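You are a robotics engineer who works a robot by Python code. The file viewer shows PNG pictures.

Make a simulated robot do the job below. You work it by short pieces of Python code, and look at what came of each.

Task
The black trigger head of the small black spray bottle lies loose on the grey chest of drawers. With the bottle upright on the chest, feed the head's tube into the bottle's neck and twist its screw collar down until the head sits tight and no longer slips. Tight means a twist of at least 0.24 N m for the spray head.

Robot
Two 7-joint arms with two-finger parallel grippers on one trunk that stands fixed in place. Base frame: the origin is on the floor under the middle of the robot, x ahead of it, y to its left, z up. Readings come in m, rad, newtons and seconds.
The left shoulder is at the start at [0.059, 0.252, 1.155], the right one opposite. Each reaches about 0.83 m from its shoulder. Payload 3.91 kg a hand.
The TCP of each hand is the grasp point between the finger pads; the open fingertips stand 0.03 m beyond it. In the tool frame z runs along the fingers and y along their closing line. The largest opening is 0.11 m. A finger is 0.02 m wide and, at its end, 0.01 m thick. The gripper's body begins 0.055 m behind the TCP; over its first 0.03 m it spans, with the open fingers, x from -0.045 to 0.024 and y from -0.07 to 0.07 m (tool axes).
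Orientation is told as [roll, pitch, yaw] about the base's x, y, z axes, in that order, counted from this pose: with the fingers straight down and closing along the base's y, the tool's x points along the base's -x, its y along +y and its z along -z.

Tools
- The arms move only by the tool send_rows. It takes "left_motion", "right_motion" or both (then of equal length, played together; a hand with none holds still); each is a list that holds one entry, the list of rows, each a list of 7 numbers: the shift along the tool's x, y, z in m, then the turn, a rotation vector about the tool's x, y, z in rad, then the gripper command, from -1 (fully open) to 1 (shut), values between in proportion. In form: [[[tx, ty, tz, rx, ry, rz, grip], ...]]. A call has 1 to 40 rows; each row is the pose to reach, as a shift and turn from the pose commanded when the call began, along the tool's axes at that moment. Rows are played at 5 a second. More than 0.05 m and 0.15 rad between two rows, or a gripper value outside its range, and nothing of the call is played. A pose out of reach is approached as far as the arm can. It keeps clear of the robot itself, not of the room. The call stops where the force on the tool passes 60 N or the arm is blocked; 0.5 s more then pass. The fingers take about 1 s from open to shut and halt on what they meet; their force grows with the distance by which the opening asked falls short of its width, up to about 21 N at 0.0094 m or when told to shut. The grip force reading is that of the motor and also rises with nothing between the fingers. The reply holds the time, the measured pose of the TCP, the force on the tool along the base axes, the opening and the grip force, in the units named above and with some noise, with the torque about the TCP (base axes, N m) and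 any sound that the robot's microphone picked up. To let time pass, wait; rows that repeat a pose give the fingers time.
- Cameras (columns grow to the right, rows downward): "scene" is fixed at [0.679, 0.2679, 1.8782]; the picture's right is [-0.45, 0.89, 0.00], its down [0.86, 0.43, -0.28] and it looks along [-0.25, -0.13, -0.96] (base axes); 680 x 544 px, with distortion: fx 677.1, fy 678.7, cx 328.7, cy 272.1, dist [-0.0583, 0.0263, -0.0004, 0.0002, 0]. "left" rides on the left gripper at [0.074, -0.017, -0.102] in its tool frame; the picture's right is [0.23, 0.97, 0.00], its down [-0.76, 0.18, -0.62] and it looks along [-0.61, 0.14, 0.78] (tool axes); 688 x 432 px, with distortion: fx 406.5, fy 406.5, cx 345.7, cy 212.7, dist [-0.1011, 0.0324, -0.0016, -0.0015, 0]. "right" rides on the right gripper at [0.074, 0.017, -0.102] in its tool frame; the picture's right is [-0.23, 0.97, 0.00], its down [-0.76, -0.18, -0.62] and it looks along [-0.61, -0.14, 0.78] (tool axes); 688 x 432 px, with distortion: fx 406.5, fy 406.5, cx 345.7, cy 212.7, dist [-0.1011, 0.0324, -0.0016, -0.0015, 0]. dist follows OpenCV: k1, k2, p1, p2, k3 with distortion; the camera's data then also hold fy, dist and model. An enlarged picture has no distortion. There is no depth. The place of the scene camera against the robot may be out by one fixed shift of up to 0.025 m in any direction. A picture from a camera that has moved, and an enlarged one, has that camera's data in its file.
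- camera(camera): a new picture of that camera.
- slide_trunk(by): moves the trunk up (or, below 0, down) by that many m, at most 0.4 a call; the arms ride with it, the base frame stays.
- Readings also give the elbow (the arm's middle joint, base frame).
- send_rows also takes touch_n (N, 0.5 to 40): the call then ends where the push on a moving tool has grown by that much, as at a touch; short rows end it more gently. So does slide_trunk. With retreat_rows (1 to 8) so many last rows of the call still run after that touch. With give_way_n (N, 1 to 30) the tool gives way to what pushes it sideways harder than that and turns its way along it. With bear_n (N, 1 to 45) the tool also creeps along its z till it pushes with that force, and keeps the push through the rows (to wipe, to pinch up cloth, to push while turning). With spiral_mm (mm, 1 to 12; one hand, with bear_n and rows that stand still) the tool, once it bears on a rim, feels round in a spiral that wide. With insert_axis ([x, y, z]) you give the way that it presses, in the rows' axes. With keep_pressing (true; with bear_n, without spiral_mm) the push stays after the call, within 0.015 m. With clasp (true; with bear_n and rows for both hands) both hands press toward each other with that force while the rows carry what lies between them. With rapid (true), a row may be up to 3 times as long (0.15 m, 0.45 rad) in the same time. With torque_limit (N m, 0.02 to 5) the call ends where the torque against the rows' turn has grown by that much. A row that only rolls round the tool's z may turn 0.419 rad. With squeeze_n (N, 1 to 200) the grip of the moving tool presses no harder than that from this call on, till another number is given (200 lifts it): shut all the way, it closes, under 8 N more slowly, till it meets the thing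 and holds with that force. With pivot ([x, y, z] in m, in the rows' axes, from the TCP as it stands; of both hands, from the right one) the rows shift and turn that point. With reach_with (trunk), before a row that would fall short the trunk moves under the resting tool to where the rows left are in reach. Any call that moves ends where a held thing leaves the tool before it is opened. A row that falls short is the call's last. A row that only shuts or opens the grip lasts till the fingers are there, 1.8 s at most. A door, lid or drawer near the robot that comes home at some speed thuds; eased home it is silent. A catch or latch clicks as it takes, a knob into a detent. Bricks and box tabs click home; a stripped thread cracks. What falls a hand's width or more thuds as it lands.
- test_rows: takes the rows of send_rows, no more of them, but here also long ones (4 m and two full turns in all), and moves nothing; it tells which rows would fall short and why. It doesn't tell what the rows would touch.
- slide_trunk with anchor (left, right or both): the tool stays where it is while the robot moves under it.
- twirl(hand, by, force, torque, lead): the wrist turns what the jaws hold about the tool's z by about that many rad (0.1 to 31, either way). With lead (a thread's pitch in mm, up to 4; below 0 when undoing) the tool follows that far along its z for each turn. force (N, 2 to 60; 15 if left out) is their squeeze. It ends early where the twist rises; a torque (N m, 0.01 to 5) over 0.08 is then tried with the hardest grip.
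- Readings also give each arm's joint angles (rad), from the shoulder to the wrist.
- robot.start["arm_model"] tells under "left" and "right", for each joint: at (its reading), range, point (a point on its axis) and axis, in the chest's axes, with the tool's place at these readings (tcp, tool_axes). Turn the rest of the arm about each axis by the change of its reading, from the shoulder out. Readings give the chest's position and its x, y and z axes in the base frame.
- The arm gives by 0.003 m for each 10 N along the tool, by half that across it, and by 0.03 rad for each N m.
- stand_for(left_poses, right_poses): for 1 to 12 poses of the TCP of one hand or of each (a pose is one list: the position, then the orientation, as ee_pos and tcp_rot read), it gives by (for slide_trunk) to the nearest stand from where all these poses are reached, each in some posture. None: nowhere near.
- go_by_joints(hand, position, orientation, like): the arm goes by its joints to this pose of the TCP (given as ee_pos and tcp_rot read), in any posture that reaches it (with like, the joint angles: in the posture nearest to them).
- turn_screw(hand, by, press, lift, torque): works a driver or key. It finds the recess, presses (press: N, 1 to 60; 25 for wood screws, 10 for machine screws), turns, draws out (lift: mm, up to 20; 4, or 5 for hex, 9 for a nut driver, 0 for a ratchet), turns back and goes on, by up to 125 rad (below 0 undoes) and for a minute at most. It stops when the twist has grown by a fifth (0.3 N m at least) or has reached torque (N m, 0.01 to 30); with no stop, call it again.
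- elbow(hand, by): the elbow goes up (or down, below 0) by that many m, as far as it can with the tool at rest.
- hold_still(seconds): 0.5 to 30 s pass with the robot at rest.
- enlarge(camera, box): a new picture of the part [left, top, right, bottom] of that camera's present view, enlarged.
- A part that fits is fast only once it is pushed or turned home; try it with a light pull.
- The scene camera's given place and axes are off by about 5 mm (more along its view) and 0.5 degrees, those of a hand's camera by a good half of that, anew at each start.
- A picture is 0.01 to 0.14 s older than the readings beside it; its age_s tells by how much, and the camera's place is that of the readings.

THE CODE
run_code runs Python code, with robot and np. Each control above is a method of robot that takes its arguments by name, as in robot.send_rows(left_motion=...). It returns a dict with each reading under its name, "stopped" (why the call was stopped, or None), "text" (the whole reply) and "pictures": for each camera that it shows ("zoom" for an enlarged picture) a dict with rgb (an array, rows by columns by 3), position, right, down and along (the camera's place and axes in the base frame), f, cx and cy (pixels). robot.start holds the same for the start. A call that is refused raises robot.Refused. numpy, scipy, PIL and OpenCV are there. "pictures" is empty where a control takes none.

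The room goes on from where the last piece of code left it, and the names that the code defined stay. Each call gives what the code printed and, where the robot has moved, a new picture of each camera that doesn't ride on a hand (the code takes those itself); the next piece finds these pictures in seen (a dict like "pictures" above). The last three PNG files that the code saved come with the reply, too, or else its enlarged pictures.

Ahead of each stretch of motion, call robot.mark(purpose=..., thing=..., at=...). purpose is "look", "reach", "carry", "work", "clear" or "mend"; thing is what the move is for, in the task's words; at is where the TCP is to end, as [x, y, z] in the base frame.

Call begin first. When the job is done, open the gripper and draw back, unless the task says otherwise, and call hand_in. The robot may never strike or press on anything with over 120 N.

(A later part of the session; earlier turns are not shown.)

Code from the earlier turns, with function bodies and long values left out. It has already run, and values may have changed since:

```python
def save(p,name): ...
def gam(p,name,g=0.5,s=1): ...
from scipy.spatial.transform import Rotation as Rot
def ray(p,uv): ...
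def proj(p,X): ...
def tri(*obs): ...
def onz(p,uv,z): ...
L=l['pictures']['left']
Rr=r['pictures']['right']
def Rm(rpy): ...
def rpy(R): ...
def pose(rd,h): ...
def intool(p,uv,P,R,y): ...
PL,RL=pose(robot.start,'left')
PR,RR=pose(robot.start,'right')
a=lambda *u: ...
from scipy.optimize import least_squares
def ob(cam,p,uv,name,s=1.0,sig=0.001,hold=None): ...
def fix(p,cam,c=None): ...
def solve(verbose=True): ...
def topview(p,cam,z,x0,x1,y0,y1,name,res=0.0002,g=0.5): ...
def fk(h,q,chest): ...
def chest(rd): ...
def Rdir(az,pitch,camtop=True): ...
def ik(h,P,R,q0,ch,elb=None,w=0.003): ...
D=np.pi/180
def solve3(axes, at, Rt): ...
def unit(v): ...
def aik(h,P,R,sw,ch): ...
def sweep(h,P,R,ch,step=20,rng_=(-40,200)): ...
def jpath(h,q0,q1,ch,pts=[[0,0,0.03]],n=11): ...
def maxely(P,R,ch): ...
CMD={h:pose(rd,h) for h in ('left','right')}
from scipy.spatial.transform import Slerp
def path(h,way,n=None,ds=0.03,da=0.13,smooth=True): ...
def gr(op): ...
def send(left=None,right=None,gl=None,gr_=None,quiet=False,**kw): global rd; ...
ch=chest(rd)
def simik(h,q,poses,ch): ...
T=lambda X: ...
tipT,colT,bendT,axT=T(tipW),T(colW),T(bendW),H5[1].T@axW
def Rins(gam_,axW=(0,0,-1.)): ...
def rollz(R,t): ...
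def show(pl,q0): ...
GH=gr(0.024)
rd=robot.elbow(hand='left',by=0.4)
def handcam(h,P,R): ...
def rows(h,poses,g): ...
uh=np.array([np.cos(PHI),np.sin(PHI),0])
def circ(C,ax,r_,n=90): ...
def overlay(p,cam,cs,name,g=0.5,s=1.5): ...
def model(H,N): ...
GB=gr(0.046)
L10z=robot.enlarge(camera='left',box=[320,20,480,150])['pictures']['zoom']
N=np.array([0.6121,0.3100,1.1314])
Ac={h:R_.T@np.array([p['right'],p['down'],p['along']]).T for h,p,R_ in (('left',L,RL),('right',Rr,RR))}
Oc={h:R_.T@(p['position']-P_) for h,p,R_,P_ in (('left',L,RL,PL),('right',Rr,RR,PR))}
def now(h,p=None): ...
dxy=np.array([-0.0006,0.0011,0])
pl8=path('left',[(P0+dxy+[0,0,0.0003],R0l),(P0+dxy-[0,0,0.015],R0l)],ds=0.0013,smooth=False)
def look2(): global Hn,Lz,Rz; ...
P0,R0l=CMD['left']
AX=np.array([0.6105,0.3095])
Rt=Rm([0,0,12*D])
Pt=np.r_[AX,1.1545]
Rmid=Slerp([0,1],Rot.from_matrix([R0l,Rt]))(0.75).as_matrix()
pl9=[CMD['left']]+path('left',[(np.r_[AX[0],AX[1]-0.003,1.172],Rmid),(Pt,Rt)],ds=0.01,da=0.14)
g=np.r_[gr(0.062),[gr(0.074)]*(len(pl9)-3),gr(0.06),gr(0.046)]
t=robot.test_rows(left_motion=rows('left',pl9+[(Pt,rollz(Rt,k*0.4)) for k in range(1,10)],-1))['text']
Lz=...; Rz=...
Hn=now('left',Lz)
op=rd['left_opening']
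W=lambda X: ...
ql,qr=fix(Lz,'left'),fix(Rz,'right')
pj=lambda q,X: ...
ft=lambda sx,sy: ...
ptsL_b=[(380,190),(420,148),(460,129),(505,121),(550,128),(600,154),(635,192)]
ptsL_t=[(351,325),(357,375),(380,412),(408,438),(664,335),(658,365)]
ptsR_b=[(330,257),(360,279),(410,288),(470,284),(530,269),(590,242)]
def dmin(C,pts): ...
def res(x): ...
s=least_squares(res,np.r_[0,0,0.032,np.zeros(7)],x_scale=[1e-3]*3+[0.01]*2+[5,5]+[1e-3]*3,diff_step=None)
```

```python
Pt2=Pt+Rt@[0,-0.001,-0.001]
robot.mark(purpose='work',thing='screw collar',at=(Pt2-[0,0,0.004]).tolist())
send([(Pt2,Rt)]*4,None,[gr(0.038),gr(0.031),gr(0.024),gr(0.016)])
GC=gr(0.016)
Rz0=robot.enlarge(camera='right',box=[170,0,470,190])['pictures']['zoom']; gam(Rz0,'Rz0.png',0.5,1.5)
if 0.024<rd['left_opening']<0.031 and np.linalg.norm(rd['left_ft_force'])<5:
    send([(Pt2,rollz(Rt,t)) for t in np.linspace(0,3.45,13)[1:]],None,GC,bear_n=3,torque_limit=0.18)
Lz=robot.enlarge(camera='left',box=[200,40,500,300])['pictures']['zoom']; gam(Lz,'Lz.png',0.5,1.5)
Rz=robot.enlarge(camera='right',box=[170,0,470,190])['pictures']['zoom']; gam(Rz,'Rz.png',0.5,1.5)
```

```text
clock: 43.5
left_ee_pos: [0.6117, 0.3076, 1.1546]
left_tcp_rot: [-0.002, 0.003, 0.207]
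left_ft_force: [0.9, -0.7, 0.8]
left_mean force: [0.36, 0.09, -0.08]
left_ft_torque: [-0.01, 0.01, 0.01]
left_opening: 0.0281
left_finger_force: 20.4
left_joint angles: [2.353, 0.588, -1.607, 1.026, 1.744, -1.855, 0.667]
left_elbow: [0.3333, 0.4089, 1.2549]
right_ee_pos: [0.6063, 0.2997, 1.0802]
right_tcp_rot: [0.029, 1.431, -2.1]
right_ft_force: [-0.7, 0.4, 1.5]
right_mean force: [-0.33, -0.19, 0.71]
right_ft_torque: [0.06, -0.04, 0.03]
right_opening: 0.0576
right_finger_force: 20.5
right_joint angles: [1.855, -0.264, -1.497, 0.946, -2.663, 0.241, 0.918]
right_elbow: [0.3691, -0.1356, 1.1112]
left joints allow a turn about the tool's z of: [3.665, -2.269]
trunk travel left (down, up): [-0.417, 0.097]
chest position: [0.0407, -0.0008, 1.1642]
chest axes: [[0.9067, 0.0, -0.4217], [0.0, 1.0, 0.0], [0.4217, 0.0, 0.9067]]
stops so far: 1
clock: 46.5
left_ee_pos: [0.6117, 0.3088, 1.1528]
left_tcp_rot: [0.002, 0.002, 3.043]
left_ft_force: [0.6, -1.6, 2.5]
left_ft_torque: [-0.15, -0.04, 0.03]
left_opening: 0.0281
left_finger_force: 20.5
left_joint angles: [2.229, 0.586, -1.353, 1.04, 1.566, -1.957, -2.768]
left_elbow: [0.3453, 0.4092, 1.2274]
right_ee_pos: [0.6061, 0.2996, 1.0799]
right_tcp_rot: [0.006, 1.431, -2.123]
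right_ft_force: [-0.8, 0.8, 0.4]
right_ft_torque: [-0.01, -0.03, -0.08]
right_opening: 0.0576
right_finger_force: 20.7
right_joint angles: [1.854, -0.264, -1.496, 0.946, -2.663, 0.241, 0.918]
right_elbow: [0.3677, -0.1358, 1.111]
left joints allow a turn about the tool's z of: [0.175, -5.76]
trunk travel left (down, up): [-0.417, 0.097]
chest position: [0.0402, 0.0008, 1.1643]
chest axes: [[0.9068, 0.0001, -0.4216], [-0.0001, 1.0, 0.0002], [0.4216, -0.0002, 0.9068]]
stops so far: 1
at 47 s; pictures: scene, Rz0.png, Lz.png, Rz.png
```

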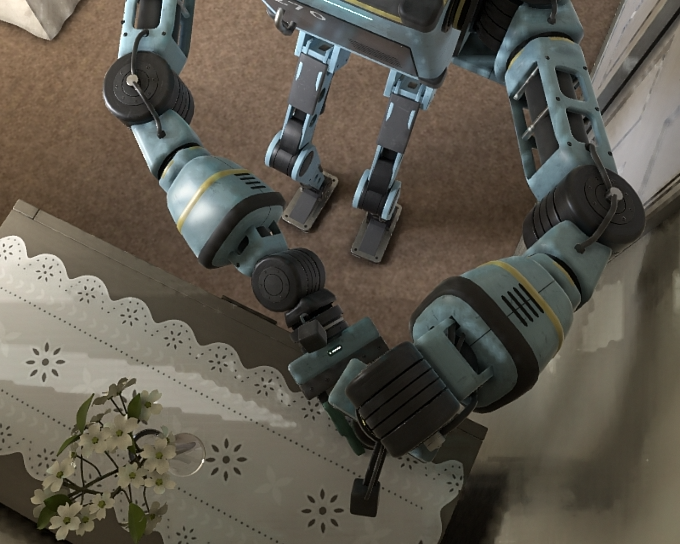

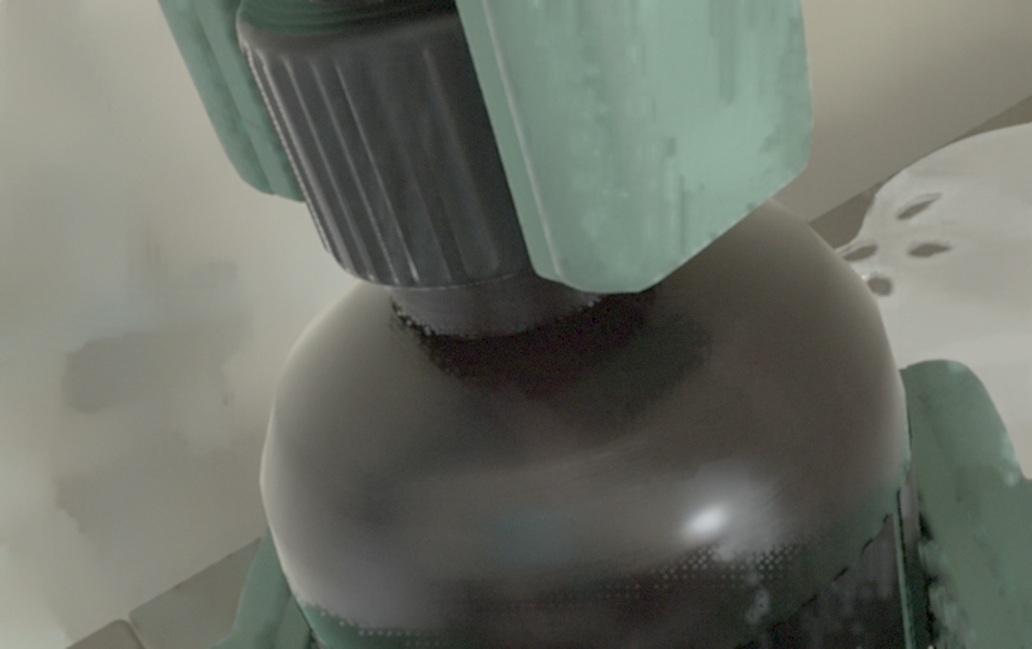

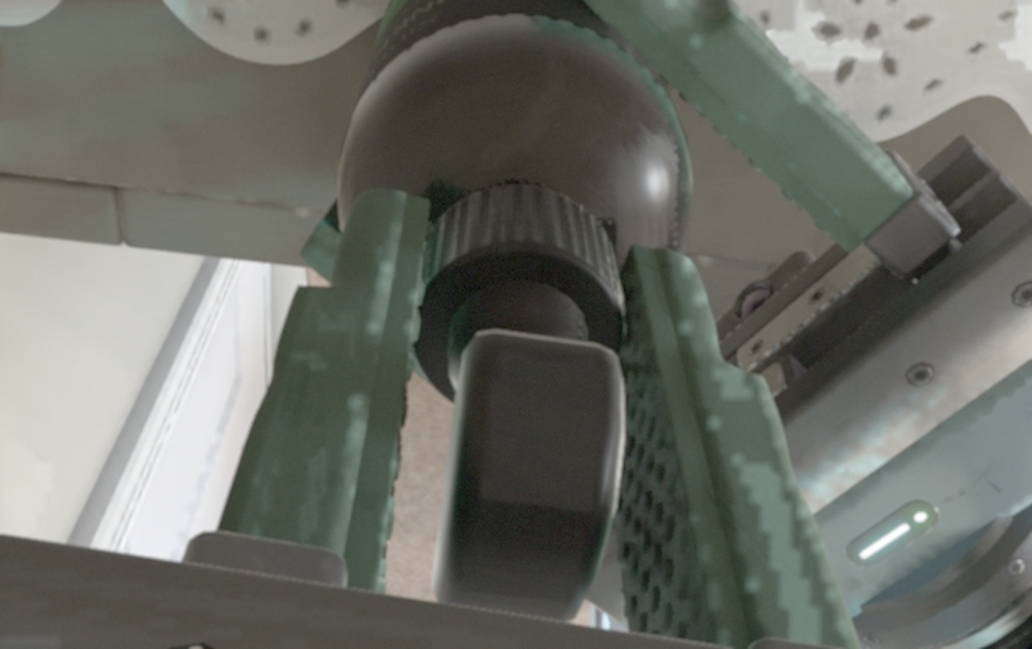

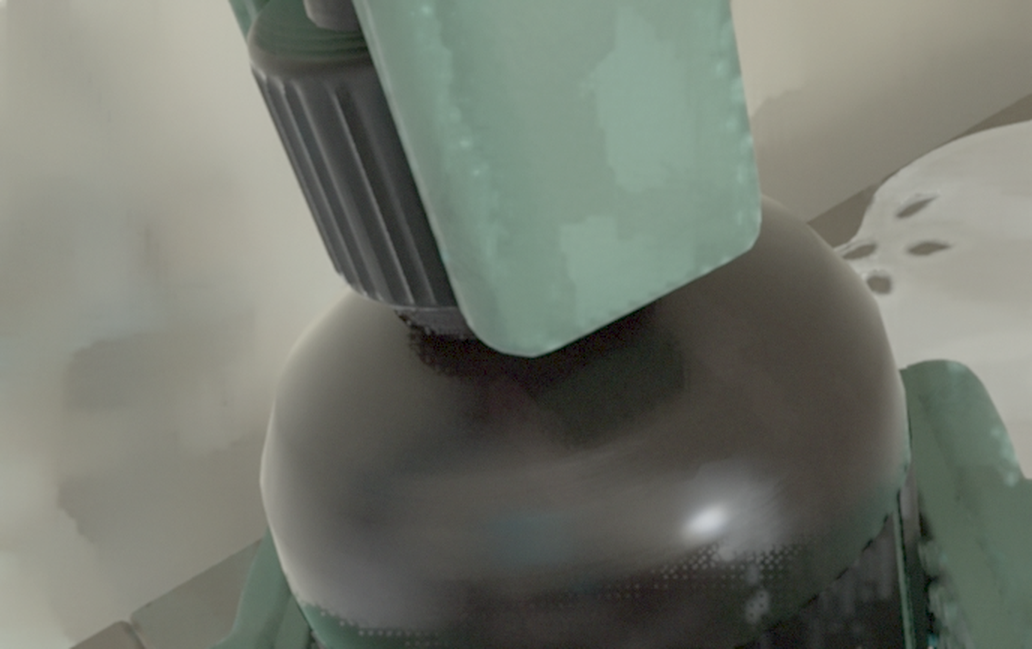

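```python
def regrip(back=np.pi):
    global rd
    ang=[0,0,0.2,0.6,1.0,1.4,1.8,2.2,2.6,2.95,np.pi,np.pi,np.pi,np.pi]
    ops=[0.05,0.074,0.074,0.074,0.074,0.074,0.074,0.074,0.07,0.055,0.04,0.031,0.024,0.016]
    rd=robot.send_rows(left_motion=[[[0,0,0,0,0,-t*back/np.pi,gr(o)] for t,o in zip(ang,ops)]]); brief()
def brief():
    print(rd['stopped'],{k:rd[k] for k in ('left_ee_pos','left_tcp_rot','left_ft_force','left_ft_torque','right_ft_force','right_ft_torque','left_opening','left_elbow','left_joint angles')},[l_ for l_ in rd['text'].split('\n') if ':' not in l_ or 'sound' in l_ or 'heard' in l_])
def turn(by,step=0.29,**kw):
    global rd
    n=int(np.ceil(by/step)); rd=robot.send_rows(left_motion=[[[0,0,0,0,0,float(t),GC] for t in np.linspace(0,by,n+1)[1:]]],**kw); brief()
def look3():
    global Lz,Rz
    Lz=robot.enlarge(camera='left',box=[200,40,500,300])['pictures']['zoom']; gam(Lz,'Lz.png',0.5,1.5)
    Rz=robot.enlarge(camera='right',box=[170,0,470,290])['pictures']['zoom']; gam(Rz,'Rz.png',0.5,1.5)
regrip()
gam(robot.enlarge(camera='left',box=[200,40,500,300])['pictures']['zoom'],'Lz0.png',0.5,1.5)
if not rd['stopped'] and 0.026<rd['left_opening']<0.030:
    turn(np.pi,step=0.2,bear_n=3,torque_limit=0.15)
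look3()
```

```text
None {'left_ee_pos': [0.6117, 0.3086, 1.1522], 'left_tcp_rot': [0.003, 0.004, -0.095], 'left_ft_force': [0.5, 0.0, -0.5], 'left_ft_torque': [0.0, 0.0, -0.01], 'right_ft_force': [0.2, 0.8, -0.5], 'right_ft_torque': [0.03, -0.01, -0.01], 'left_opening': 0.0281, 'left_elbow': [0.3351, 0.4142, 1.2518], 'left_joint angles': [2.349, 0.592, -1.6, 1.037, 1.737, -1.857, 0.37]} []
None {'left_ee_pos': [0.6114, 0.3078, 1.1506], 'left_tcp_rot': [0.002, 0.0, 3.042], 'left_ft_force': [0.8, -2.2, 2.7], 'left_ft_torque': [-0.09, -0.07, 0.05], 'right_ft_force': [-1.4, 2.2, 0.7], 'right_ft_torque': [-0.02, -0.01, 0.03], 'left_opening': 0.0281, 'left_elbow': [0.3446, 0.4106, 1.2259], 'left_joint angles': [2.236, 0.586, -1.367, 1.04, 1.573, -1.95, -2.766]} []
at 55 s; pictures: scene, Lz0.png, Lz.png, Rz.png
```

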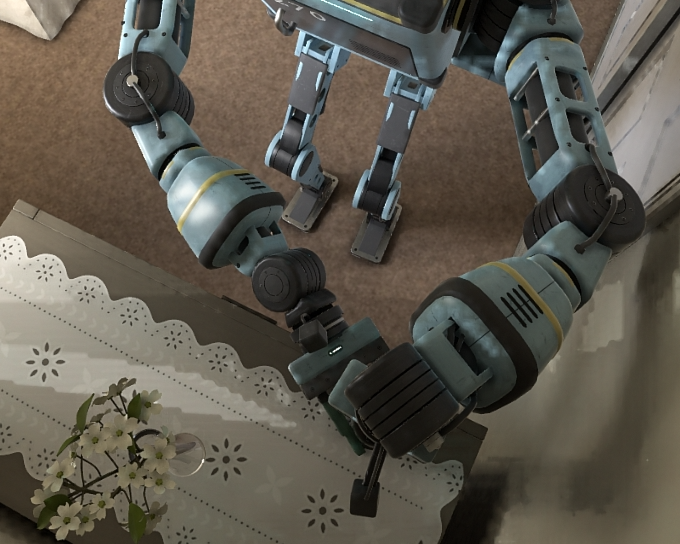

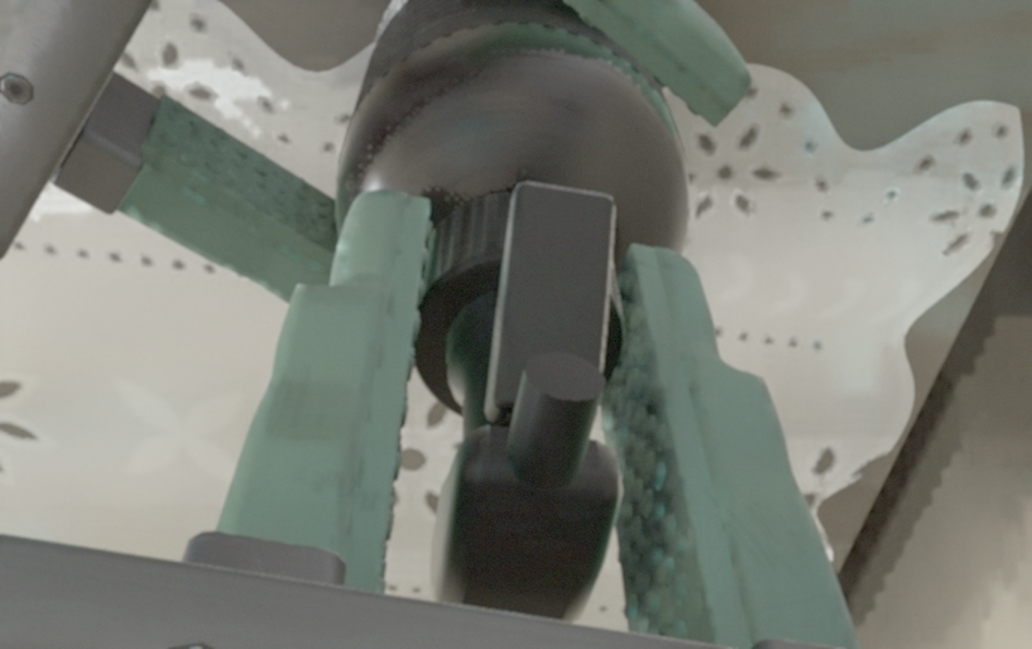

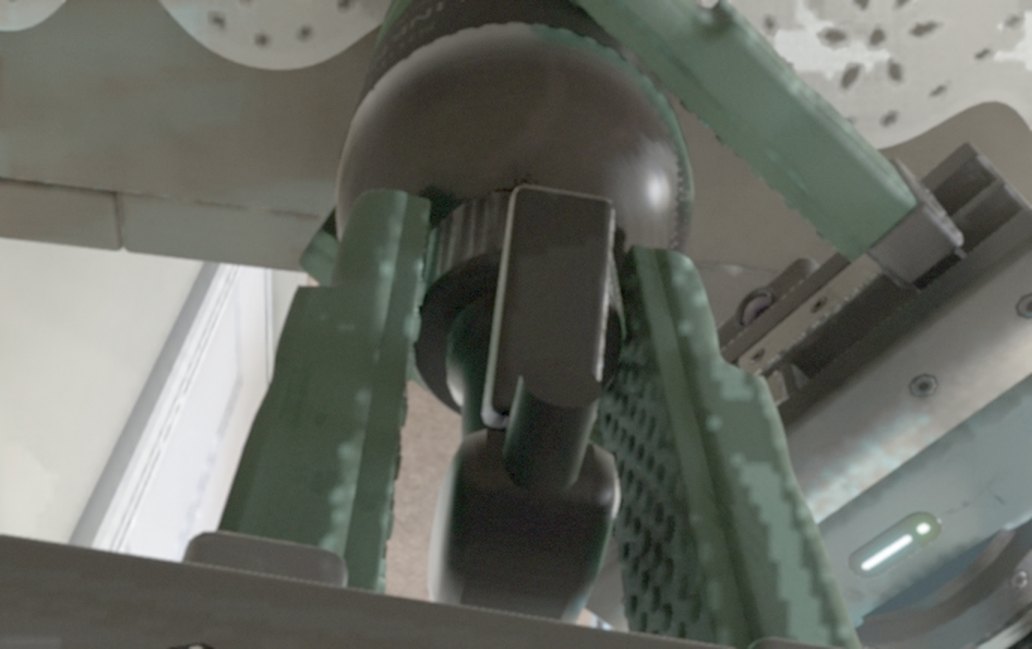

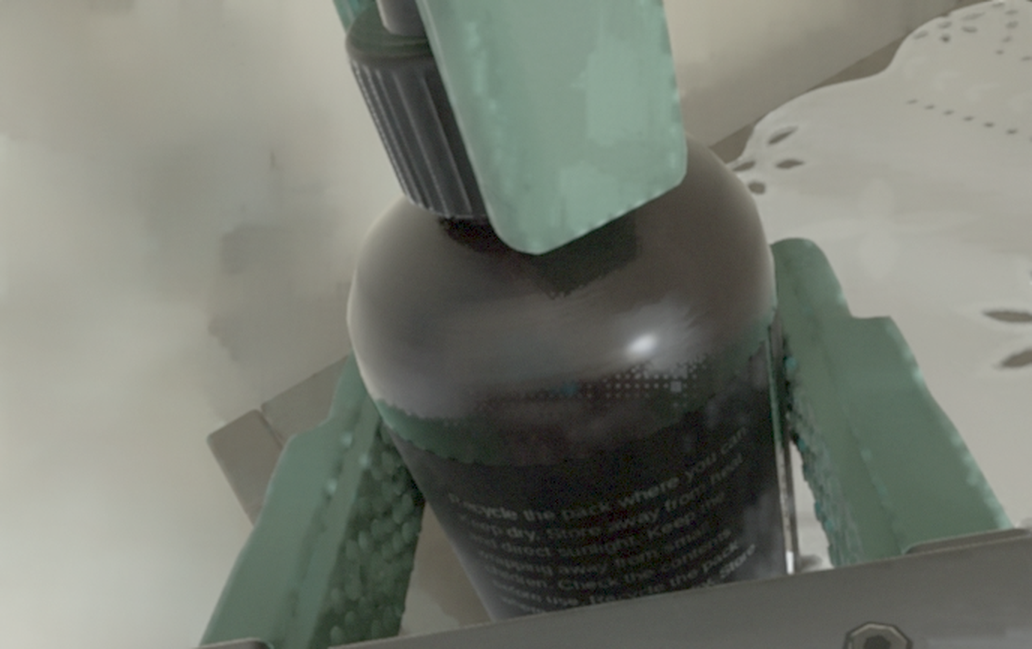

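```python
def regrip(back=np.pi,up=0.0012):
    global rd
    ang=[0,0,0.2,0.6,1.0,1.4,1.8,2.2,2.6,2.95,np.pi,np.pi,np.pi,np.pi]
    ops=[0.05,0.074,0.074,0.074,0.074,0.074,0.074,0.074,0.07,0.055,0.04,0.031,0.024,0.016]
    rd=robot.send_rows(left_motion=[[[0,0,-up*(k>0),0,0,-t*back/np.pi,gr(o)] for k,(t,o) in enumerate(zip(ang,ops))]]); brief()
regrip()
gam(robot.enlarge(camera='left',box=[200,40,500,300])['pictures']['zoom'],'Lz0.png',0.5,1.5)
if not rd['stopped'] and 0.026<rd['left_opening']<0.030:
    turn(np.pi,step=0.12,bear_n=3,torque_limit=0.13)
look3()
```

```text
None {'left_ee_pos': [0.6113, 0.3079, 1.1507], 'left_tcp_rot': [-0.003, 0.003, -0.098], 'left_ft_force': [0.2, 0.5, 0.2], 'left_ft_torque': [-0.04, -0.03, -0.01], 'right_ft_force': [0.2, 0.6, 0.7], 'right_ft_torque': [0.02, -0.07, -0.01], 'left_opening': 0.0281, 'left_elbow': [0.3339, 0.4127, 1.2533], 'left_joint angles': [2.367, 0.592, -1.646, 1.037, 1.77, -1.834, 0.361]} []
stopped in row 23 (left hand): the torque grew by the amount asked; the commanded pose is now the measured one {'left_ee_pos': [0.6106, 0.3077, 1.1497], 'left_tcp_rot': [0.005, -0.003, -2.56], 'left_ft_force': [-0.7, -1.2, 0.5], 'left_ft_torque': [-0.05, -0.06, -0.17], 'right_ft_force': [0.2, 1.6, 0.2], 'right_ft_torque': [0.02, 0.02, 0.16], 'left_opening': 0.0281, 'left_elbow': [0.3407, 0.4135, 1.2314], 'left_joint angles': [2.257, 0.593, -1.419, 1.044, 1.613, -1.923, -2.086]} []
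at 64 s; pictures: scene, Lz0.png, Lz.png, Rz.png
```

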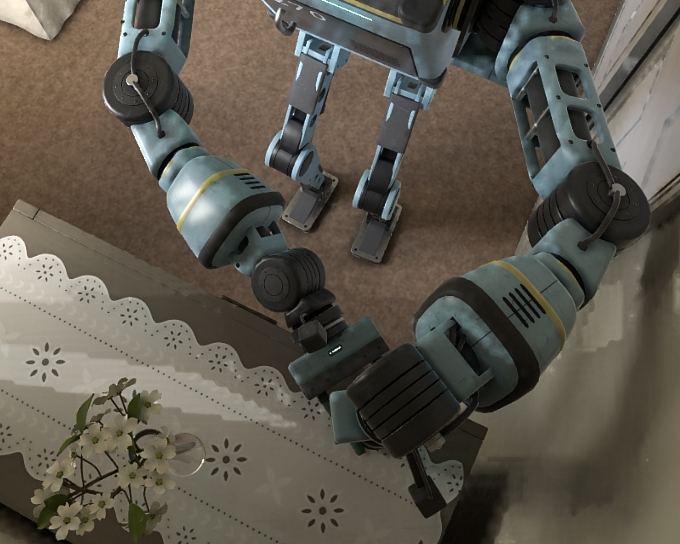

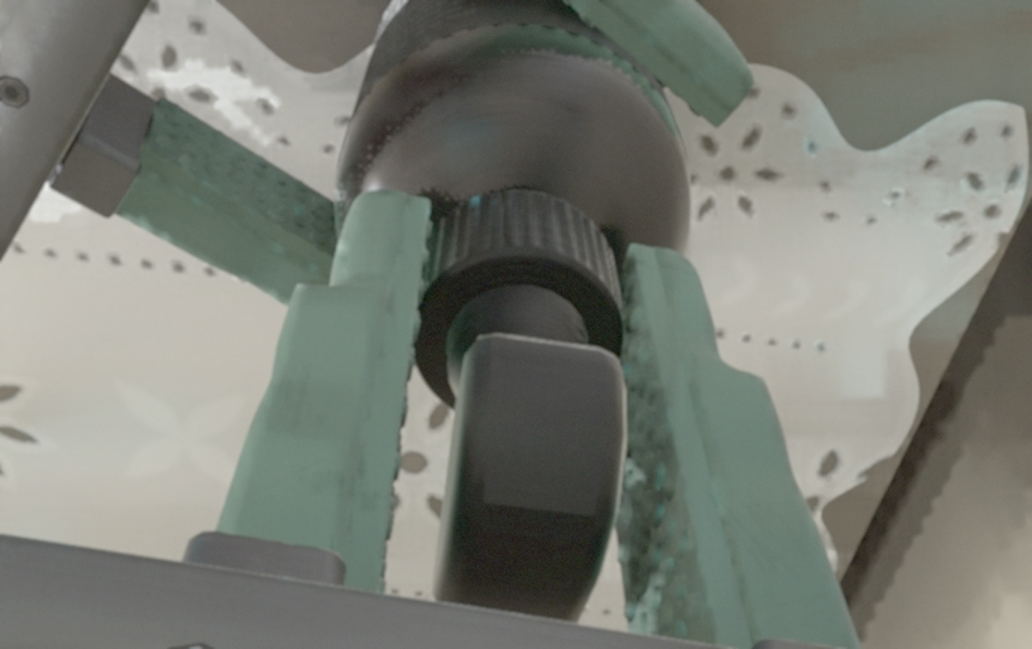

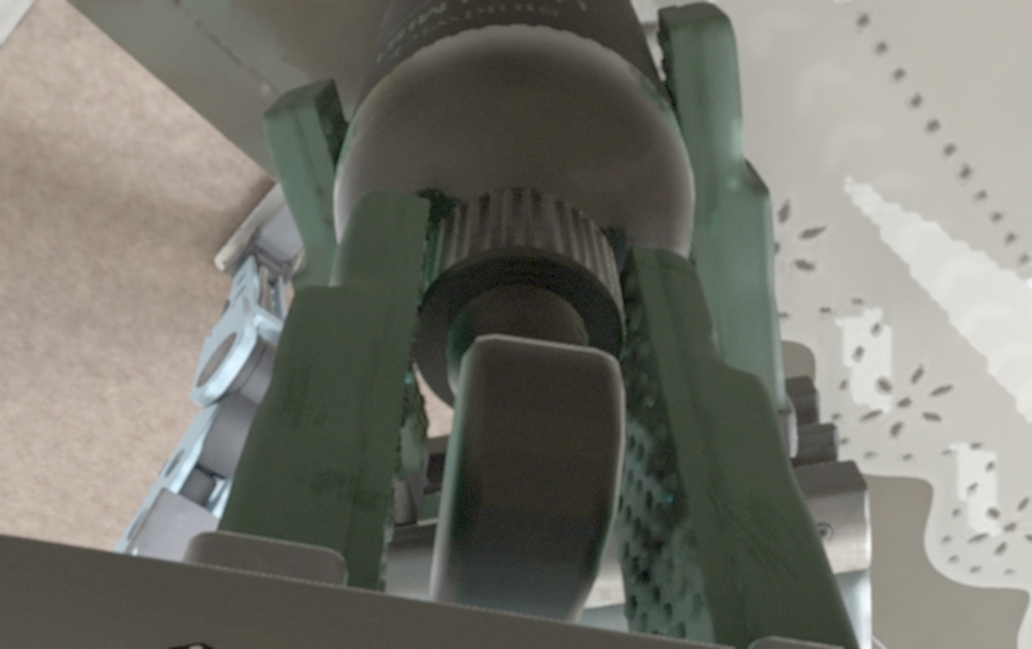

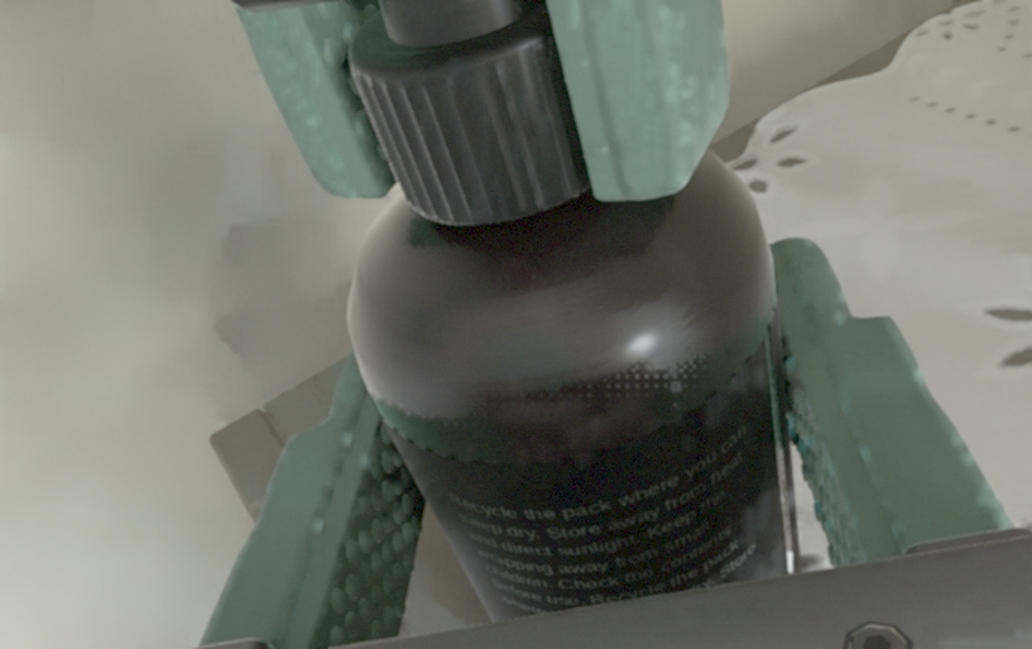

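```python
for k in range(10):
    step=0.05 if k==0 or tq<0.22 else 0.035
    rd=robot.send_rows(left_motion=[[[0,0,0,0,0,step/2,GC],[0,0,0,0,0,step,GC]]])
    tq=(rd['left_ft_torque'][2]-rd['right_ft_torque'][2])/2
    print(round(tq,3),rd['left_tcp_rot'],rd['left_ft_torque'],rd['right_ft_torque'],rd['left_ft_force'],rd['left_opening'],rd['stopped'])
    if tq>=0.30 or rd['stopped'] or 'crack' in rd['text']: break
print(rd['text'])
look3()
```

```text
0.22 [0.005, -0.003, -2.598] [-0.07, -0.03, 0.22] [0.0, 0.03, -0.22] [-0.1, -0.1, 2.1] 0.0281 None
0.24 [0.006, -0.004, -2.631] [-0.01, -0.03, 0.22] [-0.06, 0.0, -0.26] [0.7, -0.7, 1.2] 0.0281 None
0.26 [0.006, -0.002, -2.665] [-0.01, 0.01, 0.24] [0.0, -0.03, -0.28] [0.2, -0.3, 2.4] 0.0281 None
0.3 [0.007, -0.001, -2.697] [-0.04, 0.03, 0.32] [0.0, 0.01, -0.28] [0.3, -1.2, 0.3] 0.0281 None
clock: 67.0
left_ee_pos: [0.6115, 0.3082, 1.1505]
left_tcp_rot: [0.007, -0.001, -2.697]
left_ft_force: [0.3, -1.2, 0.3]
left_ft_torque: [-0.04, 0.03, 0.32]
left_opening: 0.0281
left_finger_force: 20.7
left_joint angles: [2.292, 0.595, -1.494, 1.04, 1.665, -1.89, -2.229]
left_elbow: [0.3374, 0.4112, 1.2419]
right_ee_pos: [0.6068, 0.2998, 1.0805]
right_tcp_rot: [-0.014, 1.428, -2.154]
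right_ft_force: [-0.2, 0.4, -0.5]
right_ft_torque: [0.0, 0.01, -0.28]
right_opening: 0.0573
right_finger_force: 20.6
right_joint angles: [1.847, -0.267, -1.482, 0.951, -2.683, 0.262, 0.927]
right_elbow: [0.366, -0.1351, 1.1097]
left joints allow a turn about the tool's z of: [0.698, -5.236]
trunk travel left (down, up): [-0.417, 0.097]
chest position: [0.0401, 0.0003, 1.1639]
chest axes: [[0.9068, 0.0, -0.4217], [0.0, 1.0, 0.0], [0.4217, 0.0, 0.9068]]
stops so far: 1
at 67 s; pictures: scene, Lz.png, Rz.png
```

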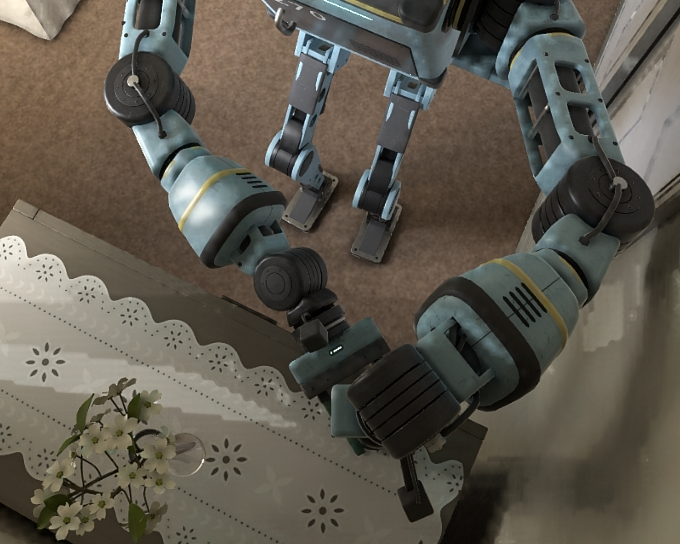

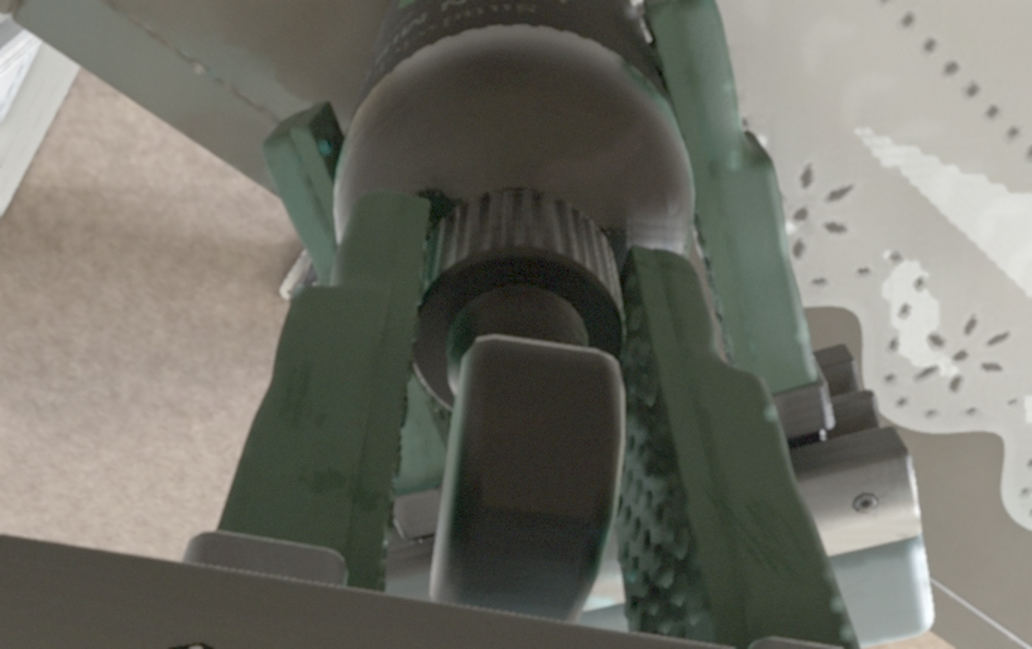

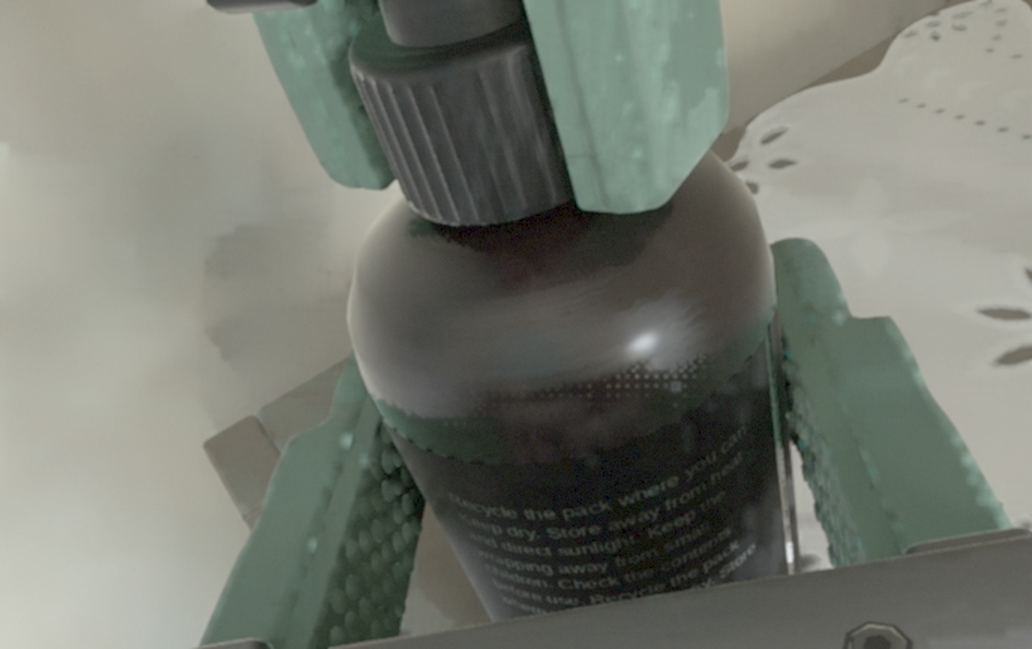

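```python
rd=robot.send_rows(left_motion=[[[0,0,0,0,0,0.027,GC],[0,0,0,0,0,0.054,GC]]]); print(rd['text'])
look3()
CMD['left']=pose(rd,'left'); CMD['right']=pose(rd,'right')
P0,R0l=CMD['left']; Pr,R0r=CMD['right']
Rend=Rot.from_rotvec([0.15,-0.2,0]).as_matrix()@R0l
plc=[CMD['left']]*2+path('left',[(P0+[0,0,0.04],R0l),(P0+[-0.003,-0.004,0.085],R0l),(P0+[-0.04,-0.07,0.125],Rend)],ds=0.016)
prc=[CMD['right']]*6+path('right',[(Pr-0.08*uh+[0,0,0.005],R0r),(Pr-0.17*uh+[0,-0.02,0.03],R0r)],n=len(plc)-6)
glc=np.r_[gr(0.04),gr(0.06),[gr(0.075)]*(len(plc)-2)]
grc=np.r_[[GB]*4,gr(0.07),gr(0.09),[gr(0.10)]*(len(plc)-6)]
print(len(plc),[round(maxely(P,R,ch),3) for P,R in plc])
print(robot.test_rows(left_motion=rows('left',plc,glc),right_motion=rows('right',prc,grc))['text'])
```

```text
clock: 67.6
left_ee_pos: [0.6116, 0.3081, 1.1504]
left_tcp_rot: [0.007, -0.002, -2.752]
left_ft_force: [0.2, -0.1, 0.4]
left_ft_torque: [0.01, 0.01, 0.31]
left_opening: 0.0281
left_finger_force: 20.7
left_joint angles: [2.288, 0.595, -1.489, 1.04, 1.662, -1.892, -2.283]
left_elbow: [0.3374, 0.4112, 1.2419]
right_ee_pos: [0.6068, 0.2998, 1.0804]
right_tcp_rot: [-0.016, 1.428, -2.158]
right_ft_force: [-0.4, 0.0, 0.2]
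right_ft_torque: [0.0, 0.0, -0.34]
right_opening: 0.0573
right_finger_force: 20.1
right_joint angles: [1.845, -0.267, -1.48, 0.951, -2.686, 0.264, 0.927]
right_elbow: [0.37, -0.1361, 1.1096]
left joints allow a turn about the tool's z of: [0.698, -5.236]
trunk travel left (down, up): [-0.417, 0.097]
chest position: [0.04, 0.0003, 1.1639]
chest axes: [[0.9068, 0.0, -0.4216], [0.0, 1.0, 0.0], [0.4216, 0.0, 0.9068]]
stops so far: 1
13 [np.float64(0.414), np.float64(0.414), np.float64(0.408), np.float64(0.401), np.float64(0.394), np.float64(0.386), np.float64(0.379), np.float64(0.377), np.float64(0.381), np.float64(0.384), np.float64(0.385), np.float64(0.384), np.float64(0.382)]
every row is in reach
at 68 s; pictures: scene, Lz.png, Rz.png
```

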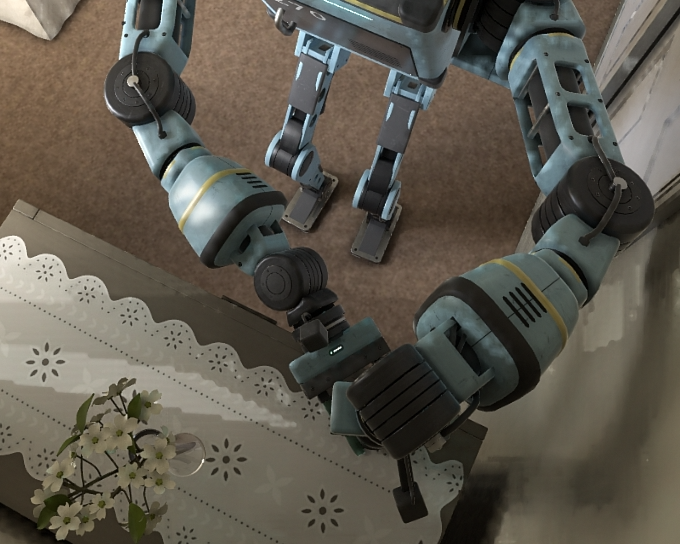

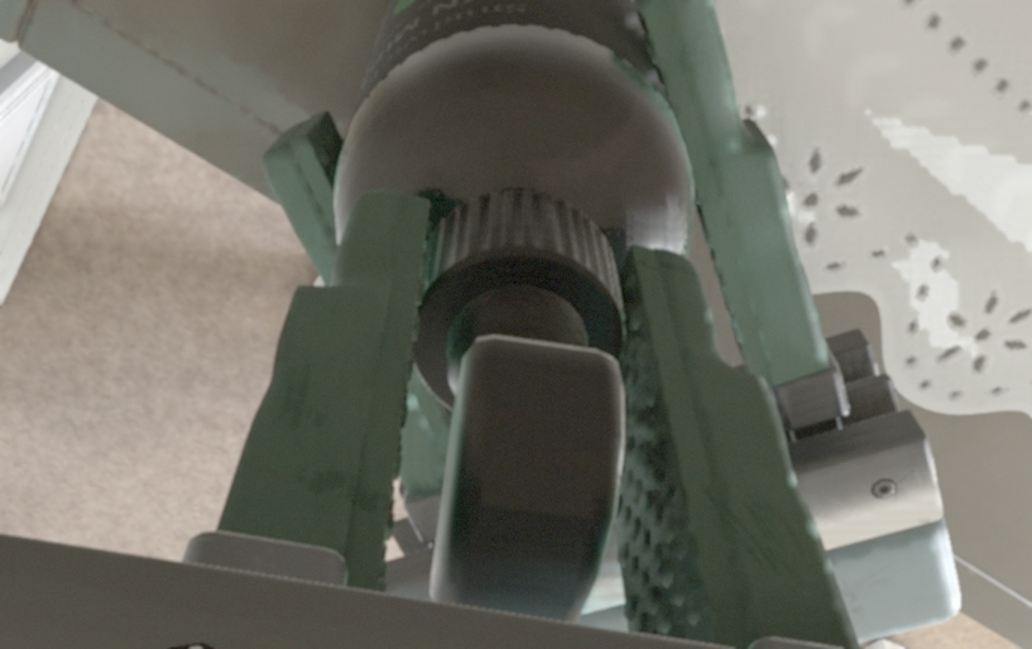

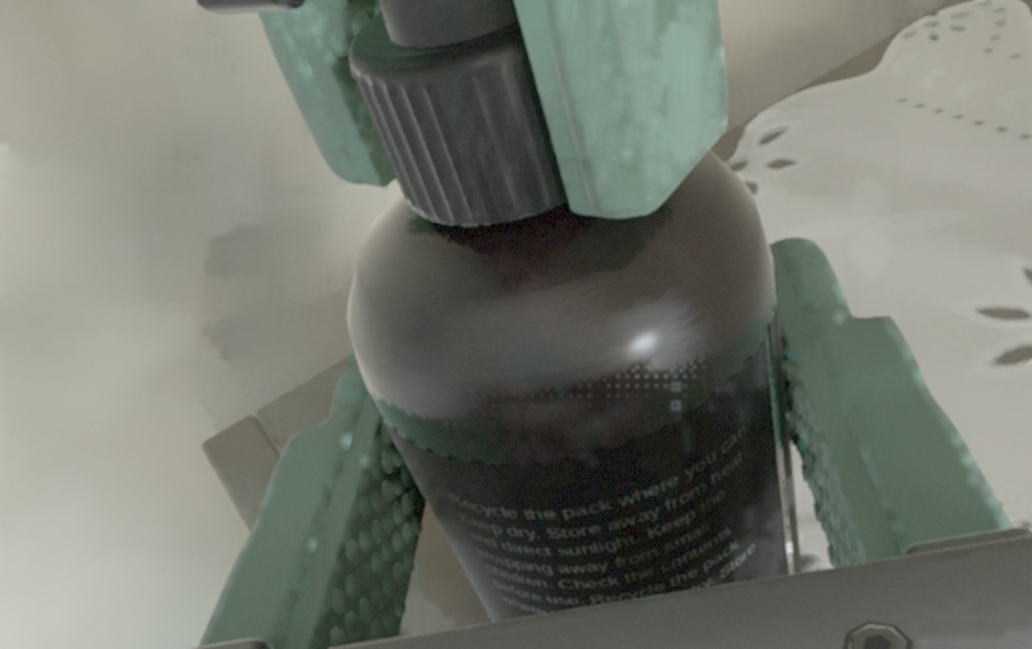

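```python
robot.mark(purpose='clear',thing='small black spray bottle and its head',at=plc[-1][0].tolist())
send(plc,prc,glc,grc)
gam(robot.camera(camera='right')['pictures']['right'],'Rend.png',0.6,1.5)
gam(robot.enlarge(camera='scene',box=[310,365,440,475])['pictures']['zoom'],'Send.png',0.5,1.2)
gam(robot.camera(camera='left')['pictures']['left'],'Lend.png',0.6,1.2)
```

```text
clock: 71.2
left_ee_pos: [0.5709, 0.2384, 1.2738]
left_tcp_rot: [-0.059, 0.242, -2.773]
left_ft_force: [-1.0, -0.7, 0.1]
left_ft_torque: [0.03, 0.03, -0.02]
left_opening: 0.0749
left_finger_force: 0.1
left_joint angles: [2.594, 0.497, -1.602, 1.192, 1.719, -1.925, -2.093]
left_elbow: [0.3142, 0.3827, 1.3234]
right_ee_pos: [0.5174, 0.1357, 1.1098]
right_tcp_rot: [-0.021, 1.429, -2.154]
right_ft_force: [-0.2, 0.0, 0.4]
right_ft_torque: [-0.02, 0.01, 0.0]
right_opening: 0.0999
right_finger_force: 0.0
right_joint angles: [1.7, 0.293, -1.292, 1.885, -2.733, 0.646, 0.902]
right_elbow: [0.3741, -0.3208, 1.0641]
left joints allow a turn about the tool's z of: [0.873, -5.236]
right joints allow a turn about the tool's z of: [2.618, -4.189]
trunk travel left (down, up): [-0.417, 0.097]
chest position: [0.0406, 0.0007, 1.1634]
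chest axes: [[0.9062, -0.0002, -0.4229], [0.0, 1.0, -0.0004], [0.4229, 0.0003, 0.9062]]
stops so far: 1
at 71 s; pictures: scene, Rend.png, Send.png, Lend.png
```

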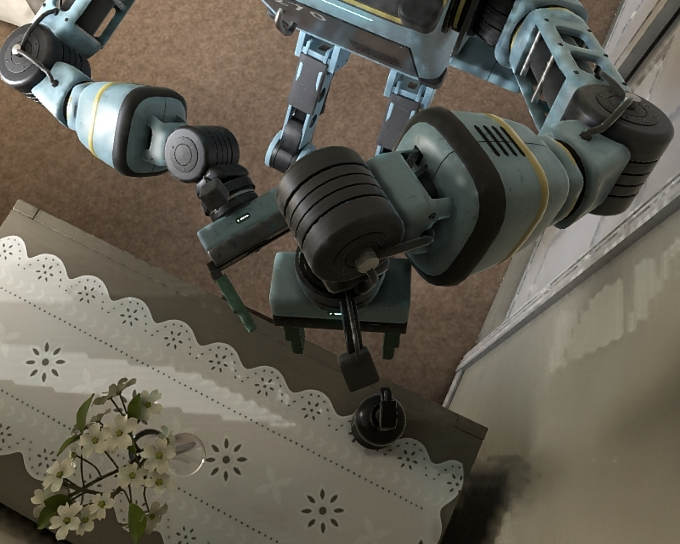

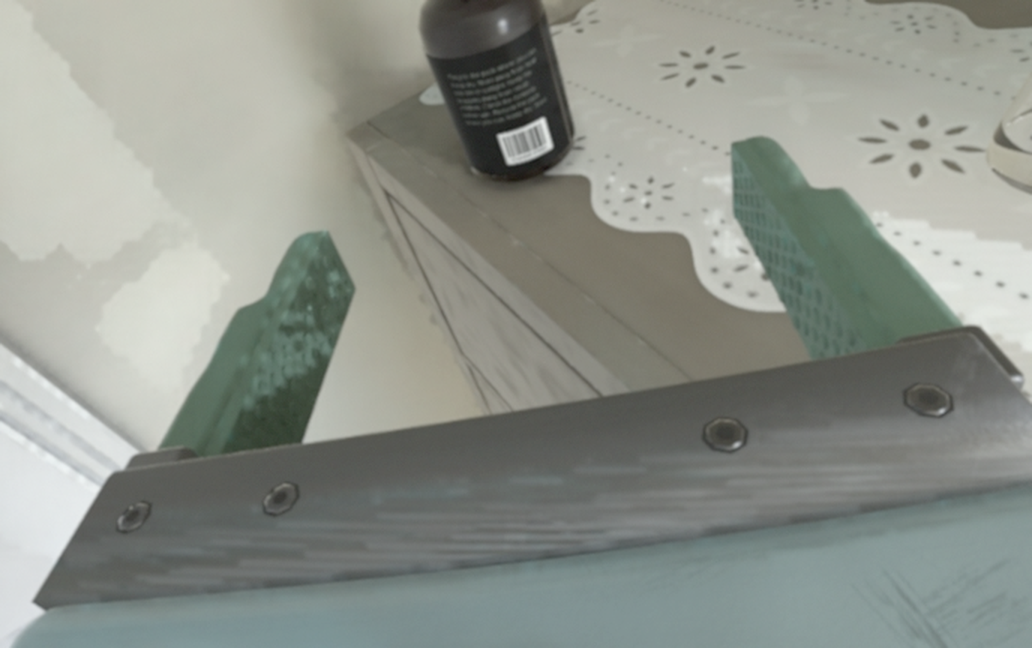

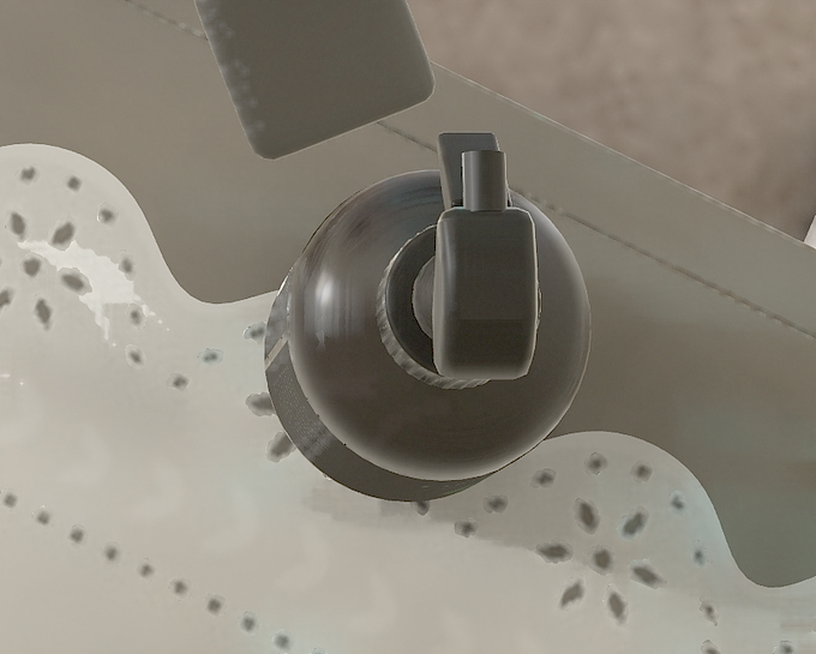

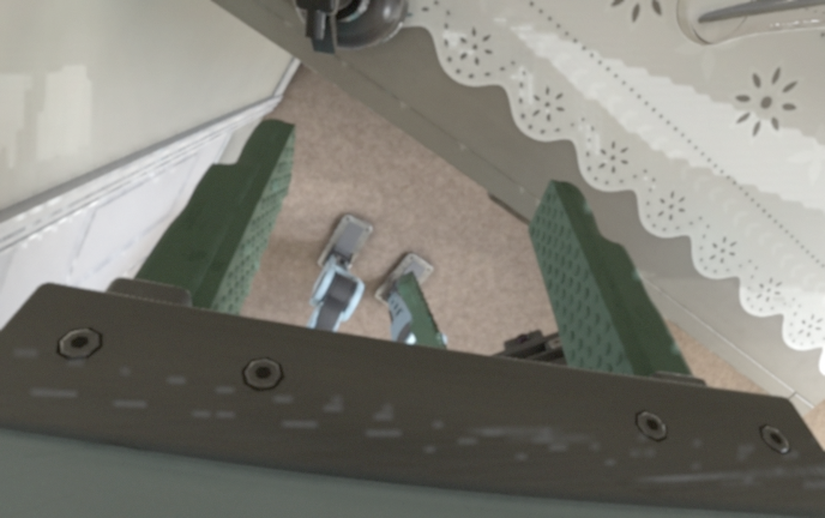

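Request:
hand_in()

```text
Handed in.
```

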